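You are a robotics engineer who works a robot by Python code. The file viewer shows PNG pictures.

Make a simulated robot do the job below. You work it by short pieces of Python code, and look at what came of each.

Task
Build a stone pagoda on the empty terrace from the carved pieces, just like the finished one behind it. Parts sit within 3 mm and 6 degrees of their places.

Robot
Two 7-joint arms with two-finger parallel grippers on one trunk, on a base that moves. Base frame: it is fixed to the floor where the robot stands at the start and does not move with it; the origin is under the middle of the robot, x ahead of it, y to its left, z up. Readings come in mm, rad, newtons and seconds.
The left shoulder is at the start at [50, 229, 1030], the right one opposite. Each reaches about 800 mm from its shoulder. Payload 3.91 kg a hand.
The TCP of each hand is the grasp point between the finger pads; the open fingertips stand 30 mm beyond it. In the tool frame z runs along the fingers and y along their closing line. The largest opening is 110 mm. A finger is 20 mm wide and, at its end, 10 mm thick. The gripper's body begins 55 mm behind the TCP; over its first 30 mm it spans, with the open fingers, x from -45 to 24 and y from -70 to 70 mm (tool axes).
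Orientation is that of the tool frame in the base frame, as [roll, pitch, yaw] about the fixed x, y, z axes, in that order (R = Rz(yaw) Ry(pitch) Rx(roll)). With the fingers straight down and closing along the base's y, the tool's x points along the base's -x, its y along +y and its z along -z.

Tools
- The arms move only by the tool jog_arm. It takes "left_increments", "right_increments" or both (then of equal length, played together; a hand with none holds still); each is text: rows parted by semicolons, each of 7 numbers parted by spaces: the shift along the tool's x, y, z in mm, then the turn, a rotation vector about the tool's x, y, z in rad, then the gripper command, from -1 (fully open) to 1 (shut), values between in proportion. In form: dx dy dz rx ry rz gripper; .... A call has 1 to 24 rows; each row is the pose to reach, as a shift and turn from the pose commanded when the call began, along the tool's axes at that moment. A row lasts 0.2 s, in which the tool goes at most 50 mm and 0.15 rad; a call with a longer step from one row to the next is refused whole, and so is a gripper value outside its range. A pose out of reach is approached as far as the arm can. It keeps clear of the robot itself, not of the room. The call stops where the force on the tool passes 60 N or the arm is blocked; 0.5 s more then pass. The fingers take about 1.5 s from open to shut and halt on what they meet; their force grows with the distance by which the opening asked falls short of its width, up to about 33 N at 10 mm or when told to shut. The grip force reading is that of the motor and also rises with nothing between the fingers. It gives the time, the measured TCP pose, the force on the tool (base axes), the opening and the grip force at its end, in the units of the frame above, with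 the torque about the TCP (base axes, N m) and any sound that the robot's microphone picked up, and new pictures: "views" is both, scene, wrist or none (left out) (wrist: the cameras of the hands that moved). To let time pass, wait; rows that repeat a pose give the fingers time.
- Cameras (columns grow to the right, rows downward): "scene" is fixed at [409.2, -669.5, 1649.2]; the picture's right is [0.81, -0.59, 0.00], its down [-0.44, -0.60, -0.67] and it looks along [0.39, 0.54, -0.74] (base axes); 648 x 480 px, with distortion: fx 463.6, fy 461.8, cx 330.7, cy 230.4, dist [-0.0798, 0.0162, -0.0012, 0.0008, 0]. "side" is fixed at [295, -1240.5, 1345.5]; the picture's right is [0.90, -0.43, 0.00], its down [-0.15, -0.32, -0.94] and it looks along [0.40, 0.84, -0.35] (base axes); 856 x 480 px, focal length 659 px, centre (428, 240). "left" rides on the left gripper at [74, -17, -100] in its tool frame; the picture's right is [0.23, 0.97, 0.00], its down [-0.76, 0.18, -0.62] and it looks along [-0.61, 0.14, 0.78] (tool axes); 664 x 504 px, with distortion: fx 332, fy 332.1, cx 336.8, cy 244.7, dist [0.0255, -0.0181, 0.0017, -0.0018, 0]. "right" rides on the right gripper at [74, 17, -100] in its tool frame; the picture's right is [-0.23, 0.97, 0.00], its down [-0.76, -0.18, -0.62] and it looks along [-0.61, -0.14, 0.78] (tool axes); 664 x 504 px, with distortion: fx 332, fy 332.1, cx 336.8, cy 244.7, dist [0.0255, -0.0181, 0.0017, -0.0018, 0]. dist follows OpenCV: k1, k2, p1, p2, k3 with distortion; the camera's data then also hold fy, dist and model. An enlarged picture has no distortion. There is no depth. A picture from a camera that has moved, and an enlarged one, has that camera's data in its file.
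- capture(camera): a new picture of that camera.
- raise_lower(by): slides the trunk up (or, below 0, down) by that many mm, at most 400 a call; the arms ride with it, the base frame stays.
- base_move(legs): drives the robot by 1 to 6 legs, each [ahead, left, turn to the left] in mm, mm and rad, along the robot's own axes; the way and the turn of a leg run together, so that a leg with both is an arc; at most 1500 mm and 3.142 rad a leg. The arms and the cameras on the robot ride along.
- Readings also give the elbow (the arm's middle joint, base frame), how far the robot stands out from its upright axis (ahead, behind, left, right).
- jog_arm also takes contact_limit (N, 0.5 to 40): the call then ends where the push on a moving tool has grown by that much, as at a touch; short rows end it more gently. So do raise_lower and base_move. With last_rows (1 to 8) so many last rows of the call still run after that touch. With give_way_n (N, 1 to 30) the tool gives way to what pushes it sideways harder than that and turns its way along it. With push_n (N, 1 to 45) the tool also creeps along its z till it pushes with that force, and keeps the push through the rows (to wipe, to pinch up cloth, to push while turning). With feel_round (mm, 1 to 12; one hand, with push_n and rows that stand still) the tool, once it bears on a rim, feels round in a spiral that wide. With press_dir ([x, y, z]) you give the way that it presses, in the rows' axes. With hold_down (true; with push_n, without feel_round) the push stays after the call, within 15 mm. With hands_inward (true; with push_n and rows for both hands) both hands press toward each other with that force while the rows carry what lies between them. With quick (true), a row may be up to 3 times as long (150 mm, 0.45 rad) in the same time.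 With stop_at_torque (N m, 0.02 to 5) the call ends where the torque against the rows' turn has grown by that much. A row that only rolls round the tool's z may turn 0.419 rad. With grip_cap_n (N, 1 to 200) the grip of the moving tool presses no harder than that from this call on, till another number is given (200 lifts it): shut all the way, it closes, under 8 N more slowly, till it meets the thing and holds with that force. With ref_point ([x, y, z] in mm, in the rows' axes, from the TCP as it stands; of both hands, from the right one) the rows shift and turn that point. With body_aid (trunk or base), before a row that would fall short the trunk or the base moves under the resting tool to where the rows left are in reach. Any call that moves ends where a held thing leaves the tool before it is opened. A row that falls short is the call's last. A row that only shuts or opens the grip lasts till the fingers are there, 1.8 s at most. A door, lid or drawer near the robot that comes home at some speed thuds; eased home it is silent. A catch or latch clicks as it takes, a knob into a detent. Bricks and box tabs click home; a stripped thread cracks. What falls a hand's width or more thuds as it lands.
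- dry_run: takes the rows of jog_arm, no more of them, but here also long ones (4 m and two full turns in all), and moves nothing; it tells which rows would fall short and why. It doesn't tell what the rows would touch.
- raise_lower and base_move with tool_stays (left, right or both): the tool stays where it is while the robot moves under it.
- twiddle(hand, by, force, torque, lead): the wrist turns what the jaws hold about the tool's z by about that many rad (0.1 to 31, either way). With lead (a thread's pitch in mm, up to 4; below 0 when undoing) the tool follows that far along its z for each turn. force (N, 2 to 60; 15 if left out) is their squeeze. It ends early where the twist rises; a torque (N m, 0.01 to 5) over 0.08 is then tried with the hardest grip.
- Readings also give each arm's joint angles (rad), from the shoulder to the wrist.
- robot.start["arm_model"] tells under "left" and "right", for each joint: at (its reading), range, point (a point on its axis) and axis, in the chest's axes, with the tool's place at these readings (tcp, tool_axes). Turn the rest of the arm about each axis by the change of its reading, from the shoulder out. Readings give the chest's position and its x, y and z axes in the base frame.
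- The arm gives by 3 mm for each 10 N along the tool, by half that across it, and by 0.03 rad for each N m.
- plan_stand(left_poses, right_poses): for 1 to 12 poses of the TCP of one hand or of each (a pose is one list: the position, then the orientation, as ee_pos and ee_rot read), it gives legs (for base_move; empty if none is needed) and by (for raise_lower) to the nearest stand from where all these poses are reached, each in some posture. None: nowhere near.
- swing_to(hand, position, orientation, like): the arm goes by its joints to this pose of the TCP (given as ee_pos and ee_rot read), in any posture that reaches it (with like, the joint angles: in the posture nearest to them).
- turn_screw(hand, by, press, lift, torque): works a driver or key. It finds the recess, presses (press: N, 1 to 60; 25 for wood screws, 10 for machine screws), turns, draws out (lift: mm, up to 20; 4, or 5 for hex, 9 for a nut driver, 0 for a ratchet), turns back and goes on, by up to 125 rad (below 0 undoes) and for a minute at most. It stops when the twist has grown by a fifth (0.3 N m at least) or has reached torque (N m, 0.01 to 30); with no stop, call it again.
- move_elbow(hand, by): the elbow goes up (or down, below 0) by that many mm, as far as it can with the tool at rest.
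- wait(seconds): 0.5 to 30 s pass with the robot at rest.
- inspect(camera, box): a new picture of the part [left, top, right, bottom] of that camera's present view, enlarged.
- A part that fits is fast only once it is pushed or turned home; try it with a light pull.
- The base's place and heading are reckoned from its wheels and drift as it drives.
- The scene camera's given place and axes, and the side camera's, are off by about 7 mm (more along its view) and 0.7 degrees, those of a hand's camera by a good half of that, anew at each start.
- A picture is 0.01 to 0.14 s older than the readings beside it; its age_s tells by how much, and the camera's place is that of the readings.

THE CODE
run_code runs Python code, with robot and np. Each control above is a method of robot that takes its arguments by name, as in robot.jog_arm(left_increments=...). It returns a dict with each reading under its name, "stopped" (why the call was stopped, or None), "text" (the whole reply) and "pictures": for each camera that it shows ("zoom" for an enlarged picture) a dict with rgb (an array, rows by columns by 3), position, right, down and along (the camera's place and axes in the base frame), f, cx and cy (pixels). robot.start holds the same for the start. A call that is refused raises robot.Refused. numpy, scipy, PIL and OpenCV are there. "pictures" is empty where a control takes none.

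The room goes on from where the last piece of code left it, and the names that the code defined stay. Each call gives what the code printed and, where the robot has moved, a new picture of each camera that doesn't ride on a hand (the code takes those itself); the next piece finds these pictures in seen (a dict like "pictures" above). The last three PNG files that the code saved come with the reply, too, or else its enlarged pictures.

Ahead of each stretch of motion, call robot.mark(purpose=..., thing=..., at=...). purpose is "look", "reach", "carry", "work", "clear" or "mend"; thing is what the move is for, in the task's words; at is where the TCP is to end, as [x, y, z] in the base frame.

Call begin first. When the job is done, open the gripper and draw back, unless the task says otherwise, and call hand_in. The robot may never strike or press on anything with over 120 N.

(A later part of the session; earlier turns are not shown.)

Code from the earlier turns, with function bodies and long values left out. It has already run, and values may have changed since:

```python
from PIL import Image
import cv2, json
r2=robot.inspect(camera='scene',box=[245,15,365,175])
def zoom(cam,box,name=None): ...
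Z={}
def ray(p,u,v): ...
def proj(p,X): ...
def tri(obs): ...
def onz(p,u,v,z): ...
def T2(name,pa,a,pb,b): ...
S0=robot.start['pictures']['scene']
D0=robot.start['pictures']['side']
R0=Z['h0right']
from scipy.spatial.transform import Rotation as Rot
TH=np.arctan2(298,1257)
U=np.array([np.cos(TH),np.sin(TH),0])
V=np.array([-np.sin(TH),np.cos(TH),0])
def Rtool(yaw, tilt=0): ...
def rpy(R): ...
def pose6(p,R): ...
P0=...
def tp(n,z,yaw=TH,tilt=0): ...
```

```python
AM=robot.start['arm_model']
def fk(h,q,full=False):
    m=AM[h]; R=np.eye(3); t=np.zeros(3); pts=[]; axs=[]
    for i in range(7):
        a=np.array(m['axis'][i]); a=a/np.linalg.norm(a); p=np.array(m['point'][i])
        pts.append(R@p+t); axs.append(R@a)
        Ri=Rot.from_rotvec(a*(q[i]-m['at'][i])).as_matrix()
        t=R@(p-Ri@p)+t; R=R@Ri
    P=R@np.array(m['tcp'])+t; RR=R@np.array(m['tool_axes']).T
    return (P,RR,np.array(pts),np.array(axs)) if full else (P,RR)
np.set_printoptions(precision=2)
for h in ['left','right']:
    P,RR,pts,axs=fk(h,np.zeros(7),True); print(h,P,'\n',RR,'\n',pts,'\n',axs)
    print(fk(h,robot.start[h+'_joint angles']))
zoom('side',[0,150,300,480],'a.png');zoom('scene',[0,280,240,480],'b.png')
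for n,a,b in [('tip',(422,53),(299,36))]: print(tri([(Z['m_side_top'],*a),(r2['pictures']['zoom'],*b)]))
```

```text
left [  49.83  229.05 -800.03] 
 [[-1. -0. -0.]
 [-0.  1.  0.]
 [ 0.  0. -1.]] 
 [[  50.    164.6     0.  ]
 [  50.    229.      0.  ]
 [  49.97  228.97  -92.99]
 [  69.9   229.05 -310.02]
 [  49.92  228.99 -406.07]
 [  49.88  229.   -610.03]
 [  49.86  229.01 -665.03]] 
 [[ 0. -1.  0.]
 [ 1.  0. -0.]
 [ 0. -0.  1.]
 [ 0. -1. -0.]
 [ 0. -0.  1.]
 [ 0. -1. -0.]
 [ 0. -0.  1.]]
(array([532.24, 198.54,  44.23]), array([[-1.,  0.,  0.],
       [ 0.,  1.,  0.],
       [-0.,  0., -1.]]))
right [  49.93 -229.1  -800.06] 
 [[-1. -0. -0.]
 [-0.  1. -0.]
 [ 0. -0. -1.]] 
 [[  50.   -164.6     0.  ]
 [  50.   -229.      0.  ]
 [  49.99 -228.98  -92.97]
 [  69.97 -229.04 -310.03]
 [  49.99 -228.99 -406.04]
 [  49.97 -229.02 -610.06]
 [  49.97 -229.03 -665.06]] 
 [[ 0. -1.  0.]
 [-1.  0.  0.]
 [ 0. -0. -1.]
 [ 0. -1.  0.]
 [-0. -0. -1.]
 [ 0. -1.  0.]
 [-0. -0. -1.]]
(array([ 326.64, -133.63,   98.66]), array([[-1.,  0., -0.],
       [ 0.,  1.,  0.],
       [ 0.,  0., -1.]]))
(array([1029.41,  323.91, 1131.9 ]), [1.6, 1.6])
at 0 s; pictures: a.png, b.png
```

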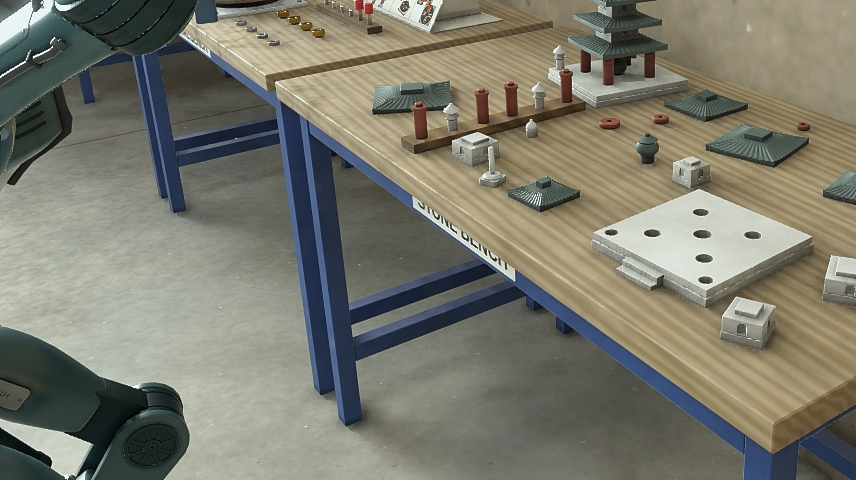

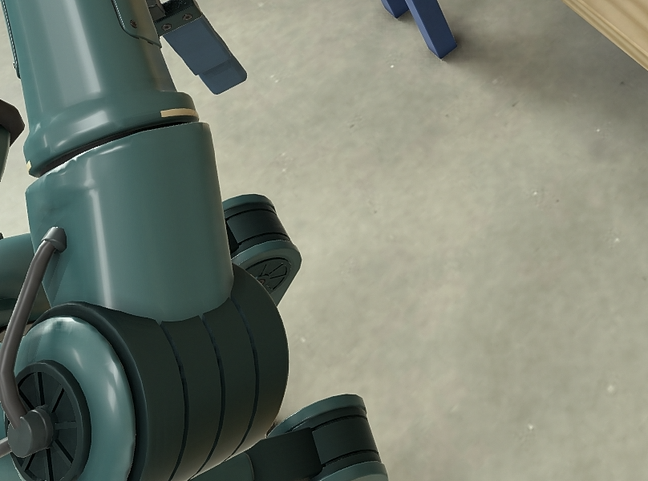

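```python
def Rx(a): c,s=np.cos(a),np.sin(a); return np.array([[1,0,0],[0,c,-s],[0,s,c]])
def Ry(a): c,s=np.cos(a),np.sin(a); return np.array([[c,0,s],[0,1,0],[-s,0,c]])
def Rz(a): c,s=np.cos(a),np.sin(a); return np.array([[c,-s,0],[s,c,0],[0,0,1]])
D=np.diag([-1.,1,-1]); RNG=np.array(AM['left']['range'])
def fki(h,q):
    s=1 if h=='left' else -1; S=np.array([50,229.*s,0])
    R3=Ry(-q[0])@Rx(s*q[1])@Rz(s*q[2]); E=S+R3@[20,0,-310]; R4=R3@Ry(-q[3]); W=E+R4@[-20,0,-300]
    R=R4@Rz(s*q[4])@Ry(-q[5])@Rz(s*q[6])@D
    return W+190*R[:,2],R,S,E,W
q4g=np.linspace(0.131,2.513,400); dg=np.array([np.linalg.norm(np.array([20,0,-310])+Ry(-a)@[-20,0,-300]) for a in q4g])
print(dg[[0,50,100,-1]],q4g[[0,50,100,-1]])
def ik_all(h,P,R,psis=np.radians(np.arange(-180,180,10))):
    s=1 if h=='left' else -1; S=np.array([50,229.*s,0]); W=P-190*R[:,2]; d=np.linalg.norm(W-S)
    if d>dg[0] or d<dg[-1]: return []
    q4=np.interp(-d,-dg,q4g); w0=(np.array([20,0,-310])+Ry(-q4)@[-20,0,-300])/d
    e0=np.array([20,0,-310.]); e0=e0-w0*(e0@w0); e0/=np.linalg.norm(e0); B0=np.stack([w0,e0,np.cross(w0,e0)],1)
    w=(W-S)/d; a=np.array([0,0,1.]); a=a-w*(a@w); a/=np.linalg.norm(a); b=s*np.cross(a,w)   # psi=0 elbow up, +90 elbow outward
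    out=[]
    for ps in psis:
        e=np.cos(ps)*a+np.sin(ps)*b; R3=np.stack([w,e,np.cross(w,e)],1)@B0.T
        sb=-R3[1,2]; 
        for br in (0,1):
            b2=np.arcsin(np.clip(sb,-1,1)); 
            if br: b2=np.pi-b2
            c=np.sign(np.cos(b2)); a1=np.arctan2(c*R3[0,2],c*R3[2,2]); a3=np.arctan2(c*R3[1,0],c*R3[1,1])
            wrap=lambda x:(x+np.pi)%(2*np.pi)-np.pi
            q1,q2,q3=-a1,wrap(s*b2),s*a3
            M=(R3@Ry(-q4)).T@R@D
            for sg in (1,-1):
                b6=sg*np.arccos(np.clip(M[2,2],-1,1)); a5=np.arctan2(sg*M[1,2],sg*M[0,2]); a7=np.arctan2(sg*M[2,1],-sg*M[2,0])
                q=np.array([q1,q2,q3,q4,s*a5,-b6,s*a7]); mg=min((q-RNG[:,0]).min(),(RNG[:,1]-q).min())
                if mg>0: out.append((ps,q,mg))
    return out
for h in ['left','right']:
    P,R,S,E,W=fki(h,robot.start[h+'_joint angles']); print(P,E)
    for ps,q,mg in ik_all(h,P,R): print(round(np.degrees(ps)),q,round(mg,2),np.abs(fki(h,q)[0]-P).max().round(2))
```

```text
[611.31 604.52 584.29 226.82] [0.13 0.43 0.73 2.51]
[532.25 198.49  44.21] [306.08 359.24 118.16]
40 [ 2.45  0.31 -2.47  1.13  2.52 -1.56  0.42] 0.1 0.0
40 [ 2.45  0.31 -2.47  1.13 -0.62  1.56 -2.72] 0.1 0.0
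50 [ 2.38  0.37 -2.3   1.13  2.38 -1.62  0.49] 0.27 0.0
50 [ 2.38  0.37 -2.3   1.13 -0.76  1.62 -2.65] 0.27 0.0
60 [ 2.3   0.43 -2.12  1.13  2.24 -1.69  0.56] 0.31 0.0
60 [ 2.3   0.43 -2.12  1.13 -0.9   1.69 -2.58] 0.31 0.0
70 [ 2.21  0.47 -1.93  1.13  2.1  -1.77  0.61] 0.24 0.0
70 [ 2.21  0.47 -1.93  1.13 -1.04  1.77 -2.53] 0.24 0.0
80 [ 2.11  0.49 -1.74  1.13  1.96 -1.86  0.65] 0.15 0.0
80 [ 2.11  0.49 -1.74  1.13 -1.18  1.86 -2.49] 0.15 0.0
90 [ 2.01  0.5  -1.54  1.13  1.83 -1.95  0.69] 0.06 0.0
90 [ 2.01  0.5  -1.54  1.13 -1.31  1.95 -2.46] 0.06 0.0
[ 326.67 -133.58   98.64] [ 267.1  -393.5   149.36]
40 [ 2.92  0.47 -2.28  1.8   2.67 -1.56  0.87] 0.05 0.0
40 [ 2.92  0.47 -2.28  1.8  -0.47  1.56 -2.27] 0.05 0.0
50 [ 2.79  0.55 -2.1   1.8   2.56 -1.63  0.99] 0.18 0.0
50 [ 2.79  0.55 -2.1   1.8  -0.58  1.63 -2.15] 0.18 0.0
60 [ 2.65  0.61 -1.91  1.8   2.47 -1.71  1.1 ] 0.29 0.0
60 [ 2.65  0.61 -1.91  1.8  -0.67  1.71 -2.04] 0.29 0.0
60 [-0.5   2.53  1.23  1.8   2.47 -1.71  1.1 ] 0.03 0.0
60 [-0.5   2.53  1.23  1.8  -0.67  1.71 -2.04] 0.03 0.0
70 [ 2.48  0.64 -1.71  1.8   2.38 -1.81  1.21] 0.2 0.0
70 [ 2.48  0.64 -1.71  1.8  -0.76  1.81 -1.93] 0.2 0.0
70 [-0.66  2.5   1.43  1.8   2.38 -1.81  1.21] 0.06 0.0
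70 [-0.66  2.5   1.43  1.8  -0.76  1.81 -1.93] 0.06 0.0
80 [ 2.32  0.64 -1.49  1.8   2.31 -1.9   1.31] 0.1 0.0
80 [ 2.32  0.64 -1.49  1.8  -0.84  1.9  -1.83] 0.1 0.0
80 [-0.82  2.5   1.65  1.8   2.31 -1.9   1.31] 0.07 0.0
80 [-0.82  2.5   1.65  1.8  -0.84  1.9  -1.83] 0.07 0.0
at 0 s; pictures: none, as the robot has not moved
```

```python
def uv(p): p=np.array([p[0],p[1],0.]); return np.array([p@U,p@V])
def xy(u,v): return (u*U+v*V)[:2]
ZG=dict(roofA=832,p1=865,p4=865,ring3=814,roof3=832,roof2=832,roof4=832,st1=825,st3=825,st2=825,st4=825,mast=820,roof5=832,urn=825,ring1=814,ring2=814,fin=818)
ZP=dict(roofA=905,p1=870,p4=870,ring3=1125,roof3=1000,roof2=955,roof4=1050,st1=920,st3=1015,st2=970,st4=1060,mast=1100,roof5=1095,urn=840,ring1=1105,ring2=1115,fin=1135)
def shoulder(h,st):
    x,y,th,cz=st; s=1 if h=='left' else -1
    return np.array([x,y,cz])+Rz(th)@[50,229*s,0]
res=[]
for u in [360,385]:
  for hd in range(-75,46,15):
    best=None
    for v in range(-450,-100,15):
        st=(*xy(u,v),TH+np.radians(hd),1030); row={}
        for n in ZG:
            c=[]
            for h in ['left','right']:
                S=shoulder(h,st); d=np.linalg.norm(np.array([*P0[n],ZG[n]+190])-S); d2=np.linalg.norm(np.array([*P0['ter'],ZP[n]+190])-S)
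                c.append((max(d-595,d2-595,0)+max(260-d,0),h[0],round(d)))
            row[n]=min(c)
        cost=sum(r[0]**2 for r in row.values())
        if best is None or cost<best[0]: best=(cost,v,{k:(round(r[0]),r[1],r[2]) for k,r in row.items() if r[0]>0})
    print(u,hd,best)
```

```text
360 -75 (np.float64(5734.616924752871), -360, {'roofA': (12, 'l', 607), 'mast': (54, 'r', 580), 'roof5': (52, 'r', 570)})
360 -60 (np.float64(887.1443999915091), -390, {'mast': (22, 'r', 597), 'roof5': (20, 'r', 574)})
360 -45 (np.float64(592.3599701267814), -420, {'ring3': (17, 'l', 612), 'st2': (6, 'l', 254), 'mast': (16, 'r', 611)})
360 -30 (np.float64(3952.9269966791844), -435, {'ring3': (58, 'l', 653), 'roof3': (19, 'l', 614), 'st2': (10, 'l', 250), 'mast': (12, 'r', 607)})
360 -15 (np.float64(18006.322821146245), -450, {'ring3': (110, 'l', 705), 'roof3': (64, 'l', 659), 'roof4': (44, 'l', 639), 'mast': (0, 'r', 595)})
360 0 (np.float64(47651.168221417174), -450, {'ring3': (169, 'l', 764), 'roof3': (117, 'l', 712), 'roof2': (51, 'l', 646), 'roof4': (53, 'r', 648), 'ring2': (7, 'l', 602)})
360 15 (np.float64(20860.86067857369), -105, {'roofA': (20, 'r', 615), 'ring3': (107, 'r', 702), 'roof3': (80, 'r', 675), 'roof4': (16, 'r', 611), 'mast': (28, 'r', 232), 'roof5': (39, 'r', 221)})
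360 30 (np.float64(12933.914467715786), -180, {'roofA': (37, 'r', 632), 'ring3': (59, 'r', 654), 'roof3': (45, 'r', 640), 'mast': (34, 'r', 226), 'roof5': (70, 'r', 190)})
360 45 (np.float64(7167.238408742914), -330, {'roofA': (43, 'l', 624), 'p4': (2, 'r', 597), 'ring3': (37, 'r', 632), 'roof3': (55, 'r', 650), 'st3': (20, 'r', 240), 'roof5': (23, 'r', 237)})
385 -75 (np.float64(1856.5089450018124), -360, {'roofA': (6, 'l', 601), 'st4': (1, 'l', 259), 'mast': (31, 'r', 559), 'roof5': (29, 'r', 547)})
385 -60 (np.float64(0.5651257217570071), -405, {'mast': (1, 'r', 588)})
385 -45 (np.float64(120.6864342875761), -435, {'st2': (4, 'l', 256), 'mast': (10, 'r', 605)})
385 -30 (np.float64(1313.8356191407552), -450, {'ring3': (32, 'l', 627), 'st2': (13, 'l', 247), 'mast': (10, 'r', 605)})
385 -15 (np.float64(9219.48010129615), -450, {'ring3': (85, 'l', 680), 'roof3': (39, 'l', 634), 'roof4': (22, 'l', 617), 'st2': (7, 'l', 253)})
385 0 (np.float64(30766.280040021313), -450, {'ring3': (144, 'l', 739), 'roof3': (93, 'l', 688), 'roof2': (26, 'l', 621), 'roof4': (28, 'r', 623)})
385 15 (np.float64(15776.961151942396), -120, {'roofA': (23, 'r', 618), 'ring3': (83, 'r', 678), 'roof3': (61, 'r', 656), 'mast': (37, 'r', 223), 'roof5': (58, 'r', 202)})
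385 30 (np.float64(8291.411438339277), -270, {'roofA': (40, 'l', 508), 'p4': (1, 'r', 596), 'ring3': (48, 'r', 643), 'roof3': (61, 'r', 656), 'st3': (2, 'r', 258), 'roof5': (26, 'r', 234)})
385 45 (np.float64(3905.131705983934), -330, {'roofA': (23, 'l', 604), 'ring3': (13, 'r', 608), 'roof3': (34, 'r', 629), 'st3': (29, 'r', 231), 'roof5': (35, 'r', 225)})
at 0 s; pictures: none, as the robot has not moved
```

```python
def ps(**kw):
    r=robot.plan_stand(**kw); L=r.get('legs')
    if L:
        x=L[0][:2]; th=sum(l[2] for l in L); return (x,round(np.degrees(th)),r['by'],'uv',uv(x).round(),'rel',round(np.degrees(th-TH)))
    return r['text']
print(ps(left_poses=[tp('ring3',814)]))
print(ps(left_poses=[tp('ring3',814),tp('roof4',830)]))
print(ps(left_poses=[tp('ring3',814),tp('roofA',830)]))
print(ps(left_poses=[tp('roof3',830),tp('roof4',830)]))
print(ps(left_poses=[tp('roof3',830),tp('roofA',830),tp('ter',900)]))
print(ps(left_poses=[tp('roof3',830),tp('roofA',830),tp('ter',900)],right_poses=[tp('st1',830),tp('st3',830)]))
print(ps(left_poses=[tp('roof3',830),tp('roof4',830),tp('roofA',830),tp('ter',900)],right_poses=[tp('st1',830),tp('st3',830)]))
for uu in [1100,1130,1160,1180,1200,1220]:
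    print(uu,ps(left_poses=[pose6([*xy(uu,-250),820],Rtool(TH))]), ps(right_poses=[pose6([*xy(uu,-250),820],Rtool(TH))]))
```

```text
legs: None
by: None
legs: None
by: None
legs: None
by: None
([375.0, -150.0], -60, 0.0, 'uv', array([ 330., -232.]), 'rel', -73)
([375.0, 0.0], -60, 0.0, 'uv', array([365., -87.]), 'rel', -73)
legs: None
by: None
legs: None
by: None
1100 ([375.0, -75.0], -60, 0.0, 'uv', array([ 348., -159.]), 'rel', -73) ([375.0, 0.0], 60, -100.0, 'uv', array([365., -87.]), 'rel', 47)
1130 ([375.0, -75.0], -60, 0.0, 'uv', array([ 348., -159.]), 'rel', -73) ([375.0, 0.0], 90, 0.0, 'uv', array([365., -87.]), 'rel', 77)
1160 legs: None
by: None ([450.0, -300.0], 90, 0.0, 'uv', array([ 369., -396.]), 'rel', 77)
1180 legs: None
by: None legs: None
by: None
1200 legs: None
by: None legs: None
by: None
1220 legs: None
by: None legs: None
by: None
at 0 s; pictures: scene, side
```

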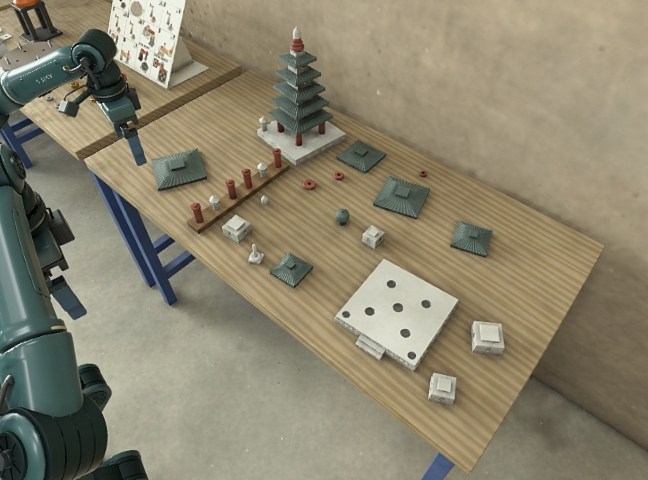

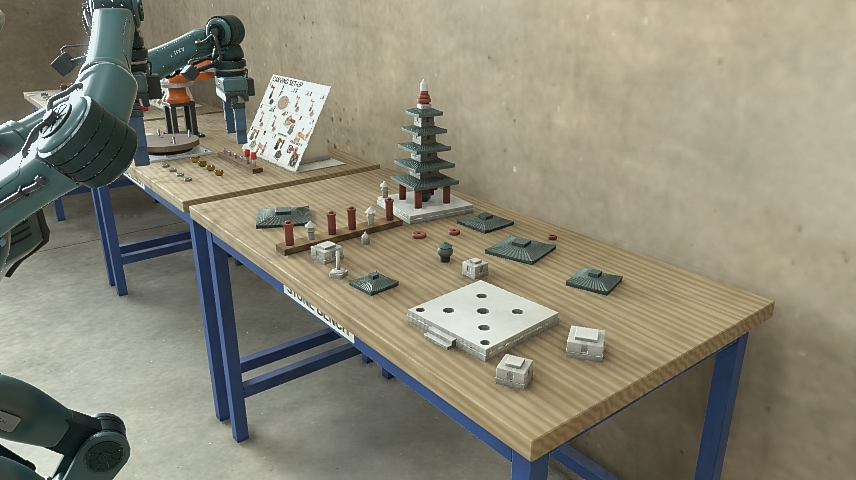

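```python
import pickle
def undist_px(p,X):
    q=dict(p); q['dist']=None; return proj(q,X)[0]
def zoom_at(cam,base,X,mag=6,name=None):
    H,W=base['rgb'].shape[:2]; u,v=proj(base,X)[0]; w,h=W/mag,H/mag
    l=float(np.clip(u-w/2,0,W-w)); t=float(np.clip(v-h/2,0,H-h))
    return zoom(cam,[int(round(l)),int(round(t)),int(round(l)+np.ceil(w)),int(round(t)+np.ceil(h))],name)
P0.update(L1=(669.6,178.8),p2=(723.4,192.9),p3=(778.9,207),L2=(833.6,220))
FX={}
for n,(x,y) in P0.items():
    z=830 if n in('p1','p2','p3','p4','L1','L2') else 800
    mag=4.5 if n=='ter' else 6
    FX[n]=(zoom_at('scene',S0,[x,y,z],mag if n!='ter' else 4),zoom_at('side',D0,[x,y,z],mag))
MZ=[(zoom_at('scene',S0,[1029,324,z]),zoom_at('side',D0,[1029,324,z])) for z in (820,900,980,1080)]
LH={n:zoom_at('left',Z['h0left'],[*P0[n],815],4) for n in ['roofA','p1','p3','st2','mast','roof5','fin']}
def crop(p,X,w=260,h=260,s=1):
    u,v=proj(p,X)[0]; M=np.array([[s,0,w/2-u*s],[0,s,h/2-v*s]]); return cv2.warpAffine(p['rgb'],M,(w,h),flags=cv2.INTER_CUBIC)
def sheet(ims,cols,name):
    h,w=ims[0].shape[:2]; rows=-(-len(ims)//cols); S=np.zeros((rows*h,cols*w,3),np.uint8)
    for i,m in enumerate(ims): S[i//cols*h:(i//cols+1)*h,i%cols*w:(i%cols+1)*w]=m
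    Image.fromarray(S).save(name)
sheet([crop(FX[n][1],[*P0[n],z],400,480,2) for n,z in [('p1',828),('L1',825),('urn',808),('mast',810),('fin',798),('ring1',790)]],3,'a.png')
sheet([LH[n]['rgb'] for n in ['roofA','p1','mast','roof5']],2,'b.png')
```

```text
at 0 s; pictures: a.png, b.png
```

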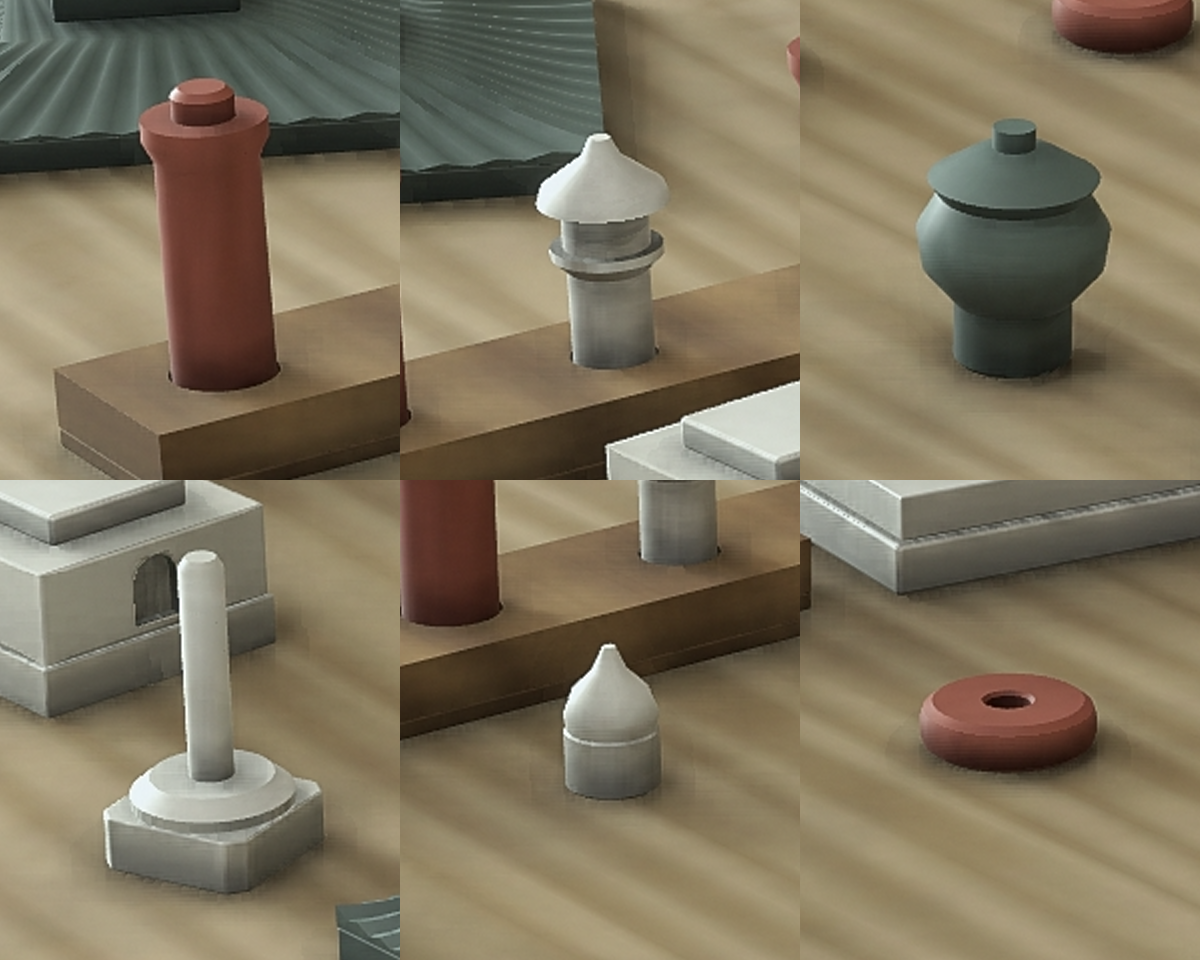

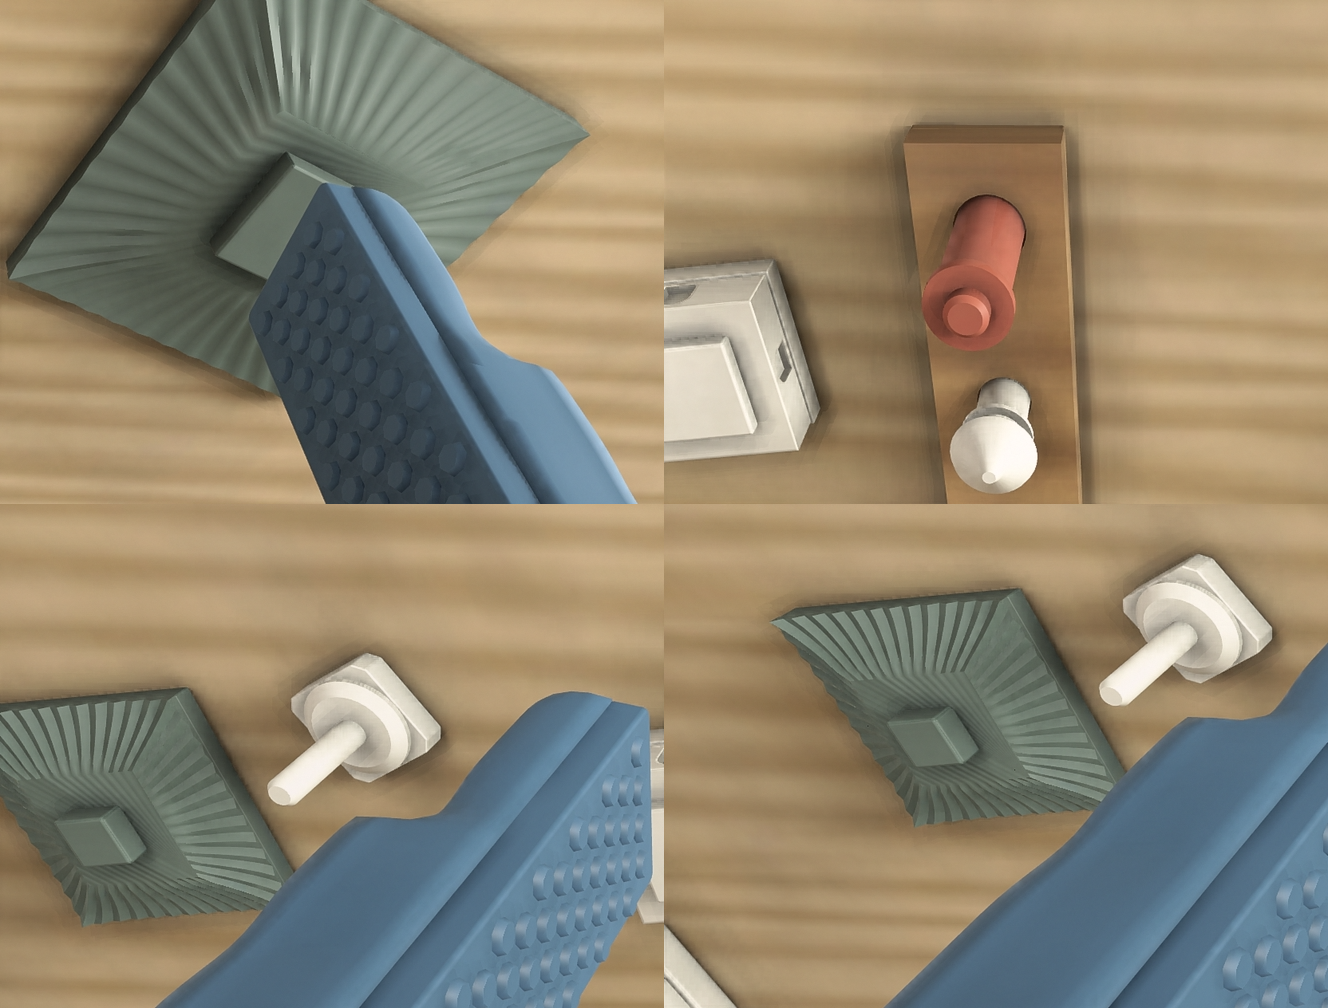

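```python
from scipy.optimize import least_squares
from scipy.ndimage import map_coordinates, gaussian_filter
def shape(kind,d):
    """returns edges, solids in the object's frame (z=0 at its bottom)"""
    if kind=='ter':
        E=[('sq',d['a'],d['h']),('vert',d['a'],d['h']-8,d['h'])]
        for sx in(-1,1):
            for sy in(-1,1): E.append(('circ',d['rp'],d['h'],sx*d['p'],sy*d['p']))
            E.append(('circ',d['rl'],d['h'],-d['l'],sx*d['l']))
        E.append(('circ',d['rc'],d['h'],0,0)); S=[('box',d['a'],0,d['a'],d['h'])]
    elif kind=='pil':   # z=0 at the bottom
        H=d['H']
        E=[('sil',d['r'],16,d['r'],H-12),('circ',d['rc'],H,0,0),('circ',d['rt']-1.2,H+d['ht'],0,0),('sil',d['rc'],H-3,d['rc'],H),('sil',d['rt'],H+.5,d['rt'],H+d['ht']-1.5)]
        S=[('rev',[(d['r'],0),(d['r'],H-8),(d['rc'],H-4),(d['rc'],H)]),('rev',[(d['rt'],H),(d['rt'],H+d['ht']-1.2),(d['rt']-1.2,H+d['ht'])])]
    elif kind=='lan':
        H=d['H']
        E=[('sil',d['r'],16,d['r'],d['z1']-4),('circ',d['r1'],d['z1'],0,0),('circ',d['r2'],d['z2'],0,0),('circ',d['r3'],H,0,0)]
        S=[('rev',[(d['r'],0),(d['r'],d['z2'])]),('rev',[(d['r'],d['z1']-4),(d['r1']-.3,d['z1']-1.5),(d['r1'],d['z1'])]),('rev',[(d['r2'],d['z2']),(d['r2']-1,d['z2']+2),(4,H-5),(d['r3'],H)])]
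    elif kind=='urn':
        E=[('sil',d['r'],1.5,d['r'],11),('circ',d['r2'],d['z2'],0,0),('circ',d['r3'],d['H'],0,0),('sil',d['r3'],d['H']-4,d['r3'],d['H'])]
        S=[('rev',[(d['r'],0),(d['r'],12),(17,22),(17.9,27),(14,34),(14,d['z2'])]),('rev',[(d['r2'],d['z2']),(d['r3'],d['H']-5),(d['r3'],d['H'])])]
    elif kind=='sto':
        E=[('sq',d['a'],d['h']),('vert',d['a'],12,d['h']),('sq',d['b'],0),('vert',d['b'],0,8),('sq',d['t'],d['H']-1.2),('vert',d['t'],d['h']+.5,d['H']-1.5)]
        S=[('box',d['b'],0,d['b'],9),('box',d['a'],0,d['a'],d['h']),('box',d['t'],d['h'],d['t'],d['H']-1.2),('box',d['t'],d['H']-1.2,d['t']-1.2,d['H'])]
    elif kind=='roof':
        E=[('sq',d['a'],0),('vert',d['a'],0,9),('sq',d['t'],d['H']-1.2),('vert',d['t'],d['H']-8,d['H']-1.5)]
        S=[('box',d['a'],0,d['a'],8),('box',d['a'],8,d['t']+8,d['H']-10),('box',d['t'],0,d['t'],d['H']-1.2),('box',d['t'],d['H']-1.2,d['t']-1.2,d['H'])]
    elif kind=='mast':
        E=[('sqp',d['a'],0),('sqp',d['a'],d['h']),('circ',d['r1'],d['z1'],0,0),('sil',d['r'],20,d['r'],d['H']-2),('circ',d['r']-1.2,d['H'],0,0)]
        S=[('box',d['a'],0,d['a'],d['h']),('rev',[(d['r1'],d['h']),(d['r1'],d['z1']),(d['r1']-3,d['z1']+2.5)]),('rev',[(d['r'],0),(d['r'],d['H']-1.5),(d['r']-1.2,d['H'])])]
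    elif kind=='ring':
        E=[('circ',d['rh'],d['H'],0,0),('tor',d['r'],d['H']/2,d['H']/2)]
        S=[('rev',[(d['r']-3,0),(d['r']-.6,d['H']*.3),(d['r']-.6,d['H']*.7),(d['r']-3,d['H'])])]
    elif kind=='fin':
        E=[('sil',d['r'],.5,d['r'],10),('circ',d['r'],0,0,0),('circ',d['r3'],d['H'],0,0)]
        S=[('rev',[(d['r'],0),(d['r'],17),(6,23),(d['r3'],d['H'])])]
    return E,S
def Rob(o): return o['R'] if 'R' in o else Rot.from_rotvec([o.get('rx',0),o.get('ry',0),0]).as_matrix()@Rz(o['yaw'])
def samples(o,C):
    R=Rob(o); t=np.array([o['x'],o['y'],o['z']]); c=R.T@(C-t)
    E,_=shape(o['kind'],DIM[o['dim']]); P=[];Tn=[];I=[]
    for k,e in enumerate(E):
        if k in o.get('skip',()): continue
        p=[];tt=[]
        if e[0] in('sq','sqp'):
            s=np.linspace(-.9,.9,20) if e[0]=='sq' else np.linspace(-.6,.6,10)
            for j in range(4):
                Q=Rz(j*np.pi/2); p.append(np.stack([e[1]+0*s,e[1]*s,e[2]+0*s],1)@Q.T); tt.append(np.tile(Q[:,1],(len(s),1)))
        elif e[0]=='vert':
            s=np.linspace(.15,.85,4)
            for sx,sy in((1,1),(1,-1),(-1,1),(-1,-1)):
                p.append(np.stack([sx*e[1]+0*s,sy*e[1]+0*s,e[2]+s*(e[3]-e[2])],1)); tt.append(np.tile([0,0,1.],(4,1)))
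        elif e[0]=='circ':
            a=np.arange(28)*2*np.pi/28
            p.append(np.stack([e[3]+e[1]*np.cos(a),e[4]+e[1]*np.sin(a),e[2]+0*a],1)); tt.append(np.stack([-np.sin(a),np.cos(a),0*a],1))
        elif e[0]=='tor':
            a=np.arange(40)*2*np.pi/40; er=np.stack([np.cos(a),np.sin(a),0*a],1); m=e[3]*.92
            cc=er*(e[1]-m)+[0,0,e[2]]; w=c-cc; wr=(w*er).sum(1); wz=w[:,2]
            ph=np.arctan2(wz,wr)-np.sign(wz)*np.arccos(m/np.hypot(wr,wz))
            p.append(cc+m*(er*np.cos(ph)[:,None]+np.outer(np.sin(ph),[0,0,1]))); tt.append(np.stack([-np.sin(a),np.cos(a),0*a],1))
        elif e[0]=='sil':
            n=12 if abs(e[4]-e[2])>8 else 3; s=np.linspace(.1,.9,n); az=np.arctan2(c[1],c[0]); da=np.arccos(min(1,e[1]/np.hypot(c[0],c[1])))
            for sg in(1,-1):
                a=az+sg*da; p.append(np.stack([e[1]*np.cos(a)+0*s,e[1]*np.sin(a)+0*s,e[2]+s*(e[4]-e[2])],1)); tt.append(np.tile([0,0,1.],(n,1)))
        p=np.vstack(p); P.append(p); Tn.append(np.vstack(tt)); I.append(np.full(len(p),k))
    return np.vstack(P)@R.T+t,np.vstack(Tn)@R.T,np.concatenate(I)
def inside(o,X,m=0.25):
    L=(X-[o['x'],o['y'],o['z']])@Rob(o); out=np.zeros(L.shape[:-1],bool); z=L[...,2]
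    for s in shape(o['kind'],DIM[o['dim']])[1]:
        if s[0]=='box': out|=(z>s[2]+.01)&(z<s[4]-.01)&(np.abs(L[...,:2]).max(-1)<np.interp(z,[s[2],s[4]],[s[1],s[3]])-m)
        else:
            pr=np.array(s[1]); out|=(z>pr[0,1]+.01)&(z<pr[-1,1]-.01)&(np.hypot(L[...,0],L[...,1])<np.interp(z,pr[:,1],pr[:,0])-m)
    return out
STEP=np.concatenate([np.arange(.6,12,.8),np.arange(12,260,2.5)])
def visible(P,C,objs):
    d=C-P; n=np.linalg.norm(d,axis=1); d=d/n[:,None]; X=P[:,None]+d[:,None]*np.minimum(STEP[None,:],n[:,None])[...,None]; v=np.ones(len(P),bool)
    for o in objs:
        if np.hypot(X[...,0]-o['x'],X[...,1]-o['y']).min()<140: v&=~inside(o,X).any(1)
    return v
def corr(p,c):
    """c: 6 numbers, shift (mm) and turn (mrad) in the camera's own axes"""
    R=np.stack([p['right'],p['down'],p['along']],1); u_,_,vt=np.linalg.svd(R); R=u_@vt
    q=dict(p); q['position']=p['position']+R@c[:3]; R=R@Rot.from_rotvec(np.array(c[3:])/1000).as_matrix()
    q['right'],q['down'],q['along']=R.T; return q
_G={}
def smooth(p):
    k=id(p['rgb'])
    if k not in _G: _G[k]=(p['rgb'],gaussian_filter(np.sqrt(p['rgb'].astype(np.float32))*12,(.8,.8,0)))
    return _G[k][1]
def bluemask(p):
    r=p['rgb'].astype(int); m=((r[...,2]>r[...,0]+22)&(r[...,2]>r[...,1]+6)).astype(np.uint8)
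    return cv2.dilate(cv2.morphologyEx(m,cv2.MORPH_OPEN,np.ones((3,3),np.uint8)),np.ones((11,11),np.uint8))>0
def match(p,o,objs,k,thr=2.0):
    C=p['position']; P,Tn,I=samples(o,C); a=proj(p,P); b=proj(p,P+.3*Tn); t=b-a; tl=np.linalg.norm(t,axis=1); t/=tl[:,None]; n=np.stack([-t[:,1],t[:,0]],1)
    H,W=p['rgb'].shape[:2]; ok=(a[:,0]>k+2)&(a[:,0]<W-k-3)&(a[:,1]>k+2)&(a[:,1]<H-k-3)&((P-C)@p['along']>10)
    idx=np.where(ok)[0]
    if len(idx): idx=idx[visible(P[idx],C,objs)]
    if len(idx) and p.get('hand'):
        bm=bluemask(p); idx=idx[~bm[a[idx,1].astype(int),a[idx,0].astype(int)]]
    if len(idx) and p.get('okfn'): idx=idx[p['okfn'](P[idx])]
    if not len(idx): return None
    a,n,t=a[idx],n[idx],t[idx]; s=np.arange(-k-1,k+1.01,.5); G=smooth(p); prof=0
    for off in(-1.5,0,1.5):
        X=a[:,None]+n[:,None]*s[None,:,None]+t[:,None]*off-PXO
        prof=prof+np.stack([map_coordinates(G[...,c],[X[...,1],X[...,0]],order=1,mode='nearest') for c in range(3)],-1)/3
    g=np.linalg.norm(prof[:,2:]-prof[:,:-2],axis=-1); s=s[1:-1]
    pk=np.zeros_like(g,bool); pk[:,1:-1]=(g[:,1:-1]>=g[:,2:])&(g[:,1:-1]>g[:,:-2])
    sc=np.where(pk,np.sqrt(g)*np.exp(-.5*(s/(.8*k))**2),0); j=np.clip(sc.argmax(1),1,len(s)-2); r=np.arange(len(j))
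    g0,g1,g2=g[r,j-1],g[r,j],g[r,j+1]; ds=s[j]+.5*np.clip(.5*(g0-g2)/(g0-2*g1+g2-1e-9),-1,1)
    good=(g1>thr)&(sc.max(1)>0)
    if not good.any(): return None
    return dict(idx=idx[good],q=(a+n*ds[:,None])[good],n=n[good],w=np.clip(g1[good]/10,.3,1),I=I[idx[good]])
PXO=0.5
def resid(p,o,m):
    P,_,_=samples(o,p['position']); return ((proj(p,P[m['idx']])-m['q'])*m['n']).sum(1)*m['w']
def overlay(p,objs,occ=None,X=None,w=330,h=330,s=1.):
    im=p['rgb']
    if X is None: M=np.array([[s,0,0],[0,s,0.]]); w,h=int(im.shape[1]*s),int(im.shape[0]*s)
    else: u,v=proj(p,X)[0]-PXO; M=np.array([[s,0,w/2-u*s],[0,s,h/2-v*s]])
    im=cv2.warpAffine(im,M,(w,h),flags=cv2.INTER_CUBIC)
    for o in objs:
        P,_,_=samples(o,p['position']); P=P[visible(P,p['position'],occ or objs)&((P-p['position'])@p['along']>10)]
        if len(P):
            for x,y in (proj(p,P)-PXO)*s+M[:,2]:
                if abs(x)<5000 and abs(y)<5000: cv2.circle(im,(int(x*16),int(y*16)),18,(0,255,255),-1,cv2.LINE_AA,4)
    return im
ZT=783.
DIM=dict(ter=dict(a=96,h=22,p=44,rp=10.8,rl=8.8,l=80,rc=11.8),pil=dict(r=10,rc=12,H=66,rt=6,ht=5),lan=dict(r=8,r1=11,z1=37,r2=12.8,z2=47,r3=2,H=59),
 urn=dict(r=11,r2=16,z2=37,r3=4,H=47),mast=dict(a=15.5,h=10,r1=14.3,z1=12.5,r=4,H=57),fin=dict(r=9.5,r3=1.3,H=30),
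 ring1=dict(r=18,rh=5.3,H=10),ring2=dict(r=15,rh=5.3,H=10),ring3=dict(r=12,rh=5.3,H=10),
 st1=dict(a=28.5,b=29.5,h=28,t=18,H=34),st2=dict(a=25.5,b=26.5,h=28,t=15.5,H=34),st3=dict(a=22,b=23,h=28,t=12.5,H=34),st4=dict(a=19,b=20,h=28,t=9.5,H=34),
 roofA=dict(a=68,t=19,H=27),roof2=dict(a=60,t=17,H=27),roof3=dict(a=52,t=14.5,H=27),roof4=dict(a=44,t=12,H=27),roof5=dict(a=36,t=8.5,H=27))
OB={}
def mk(n,kind,dim,x,y,z=0,yaw=0): OB[n]=dict(kind=kind,dim=dim,x=float(x),y=float(y),z=ZT+z,yaw=np.radians(yaw))
mk('ter','ter','ter',842,-322.7,0,17.2)
for n in['p1','p2','p3','p4']: mk(n,'pil','pil',*P0[n],4)
for n in['L1','L2']: mk(n,'lan','lan',*P0[n],4)
mk('urn','urn','urn',908.6,-39.4); mk('mast','mast','mast',671.2,-15.7,0,36); mk('fin','fin','fin',788.2,138.7)
mk('ring1','ring','ring1',920.8,124.4);mk('ring2','ring','ring2',1007.5,106.5);mk('ring3','ring','ring3',1207.4,-22.8)
mk('st1','sto','st1',946.5,-484.5,0,45.8);mk('st2','sto','st2',678,86.7,0,17.5);mk('st3','sto','st3',792.4,-507.2,0,38.5);mk('st4','sto','st4',932.9,-132.2,0,13)
mk('roofA','roof','roofA',657.7,403,0,-14.3);mk('roof2','roof','roof2',1094,-60.2,0,29);mk('roof3','roof','roof3',1114,137.5,0,14.2);mk('roof4','roof','roof4',1133.6,-273.7,0,30.4);mk('roof5','roof','roof5',721,-90.8,0,18.3)
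names=[n for n in OB if n!='ter']
def ctr(o): return np.array([o['x'],o['y'],o['z']+DIM[o['dim']].get('H',22)/2])
for c in(0,1): sheet([overlay(FX[n][c],[OB[n]],list(OB.values()),ctr(OB[n]),250,250,.6 if n.startswith('roof') else 1) for n in names],5,'ab'[c]+'.png')
```

```text
at 0 s; pictures: a.png, b.png
```

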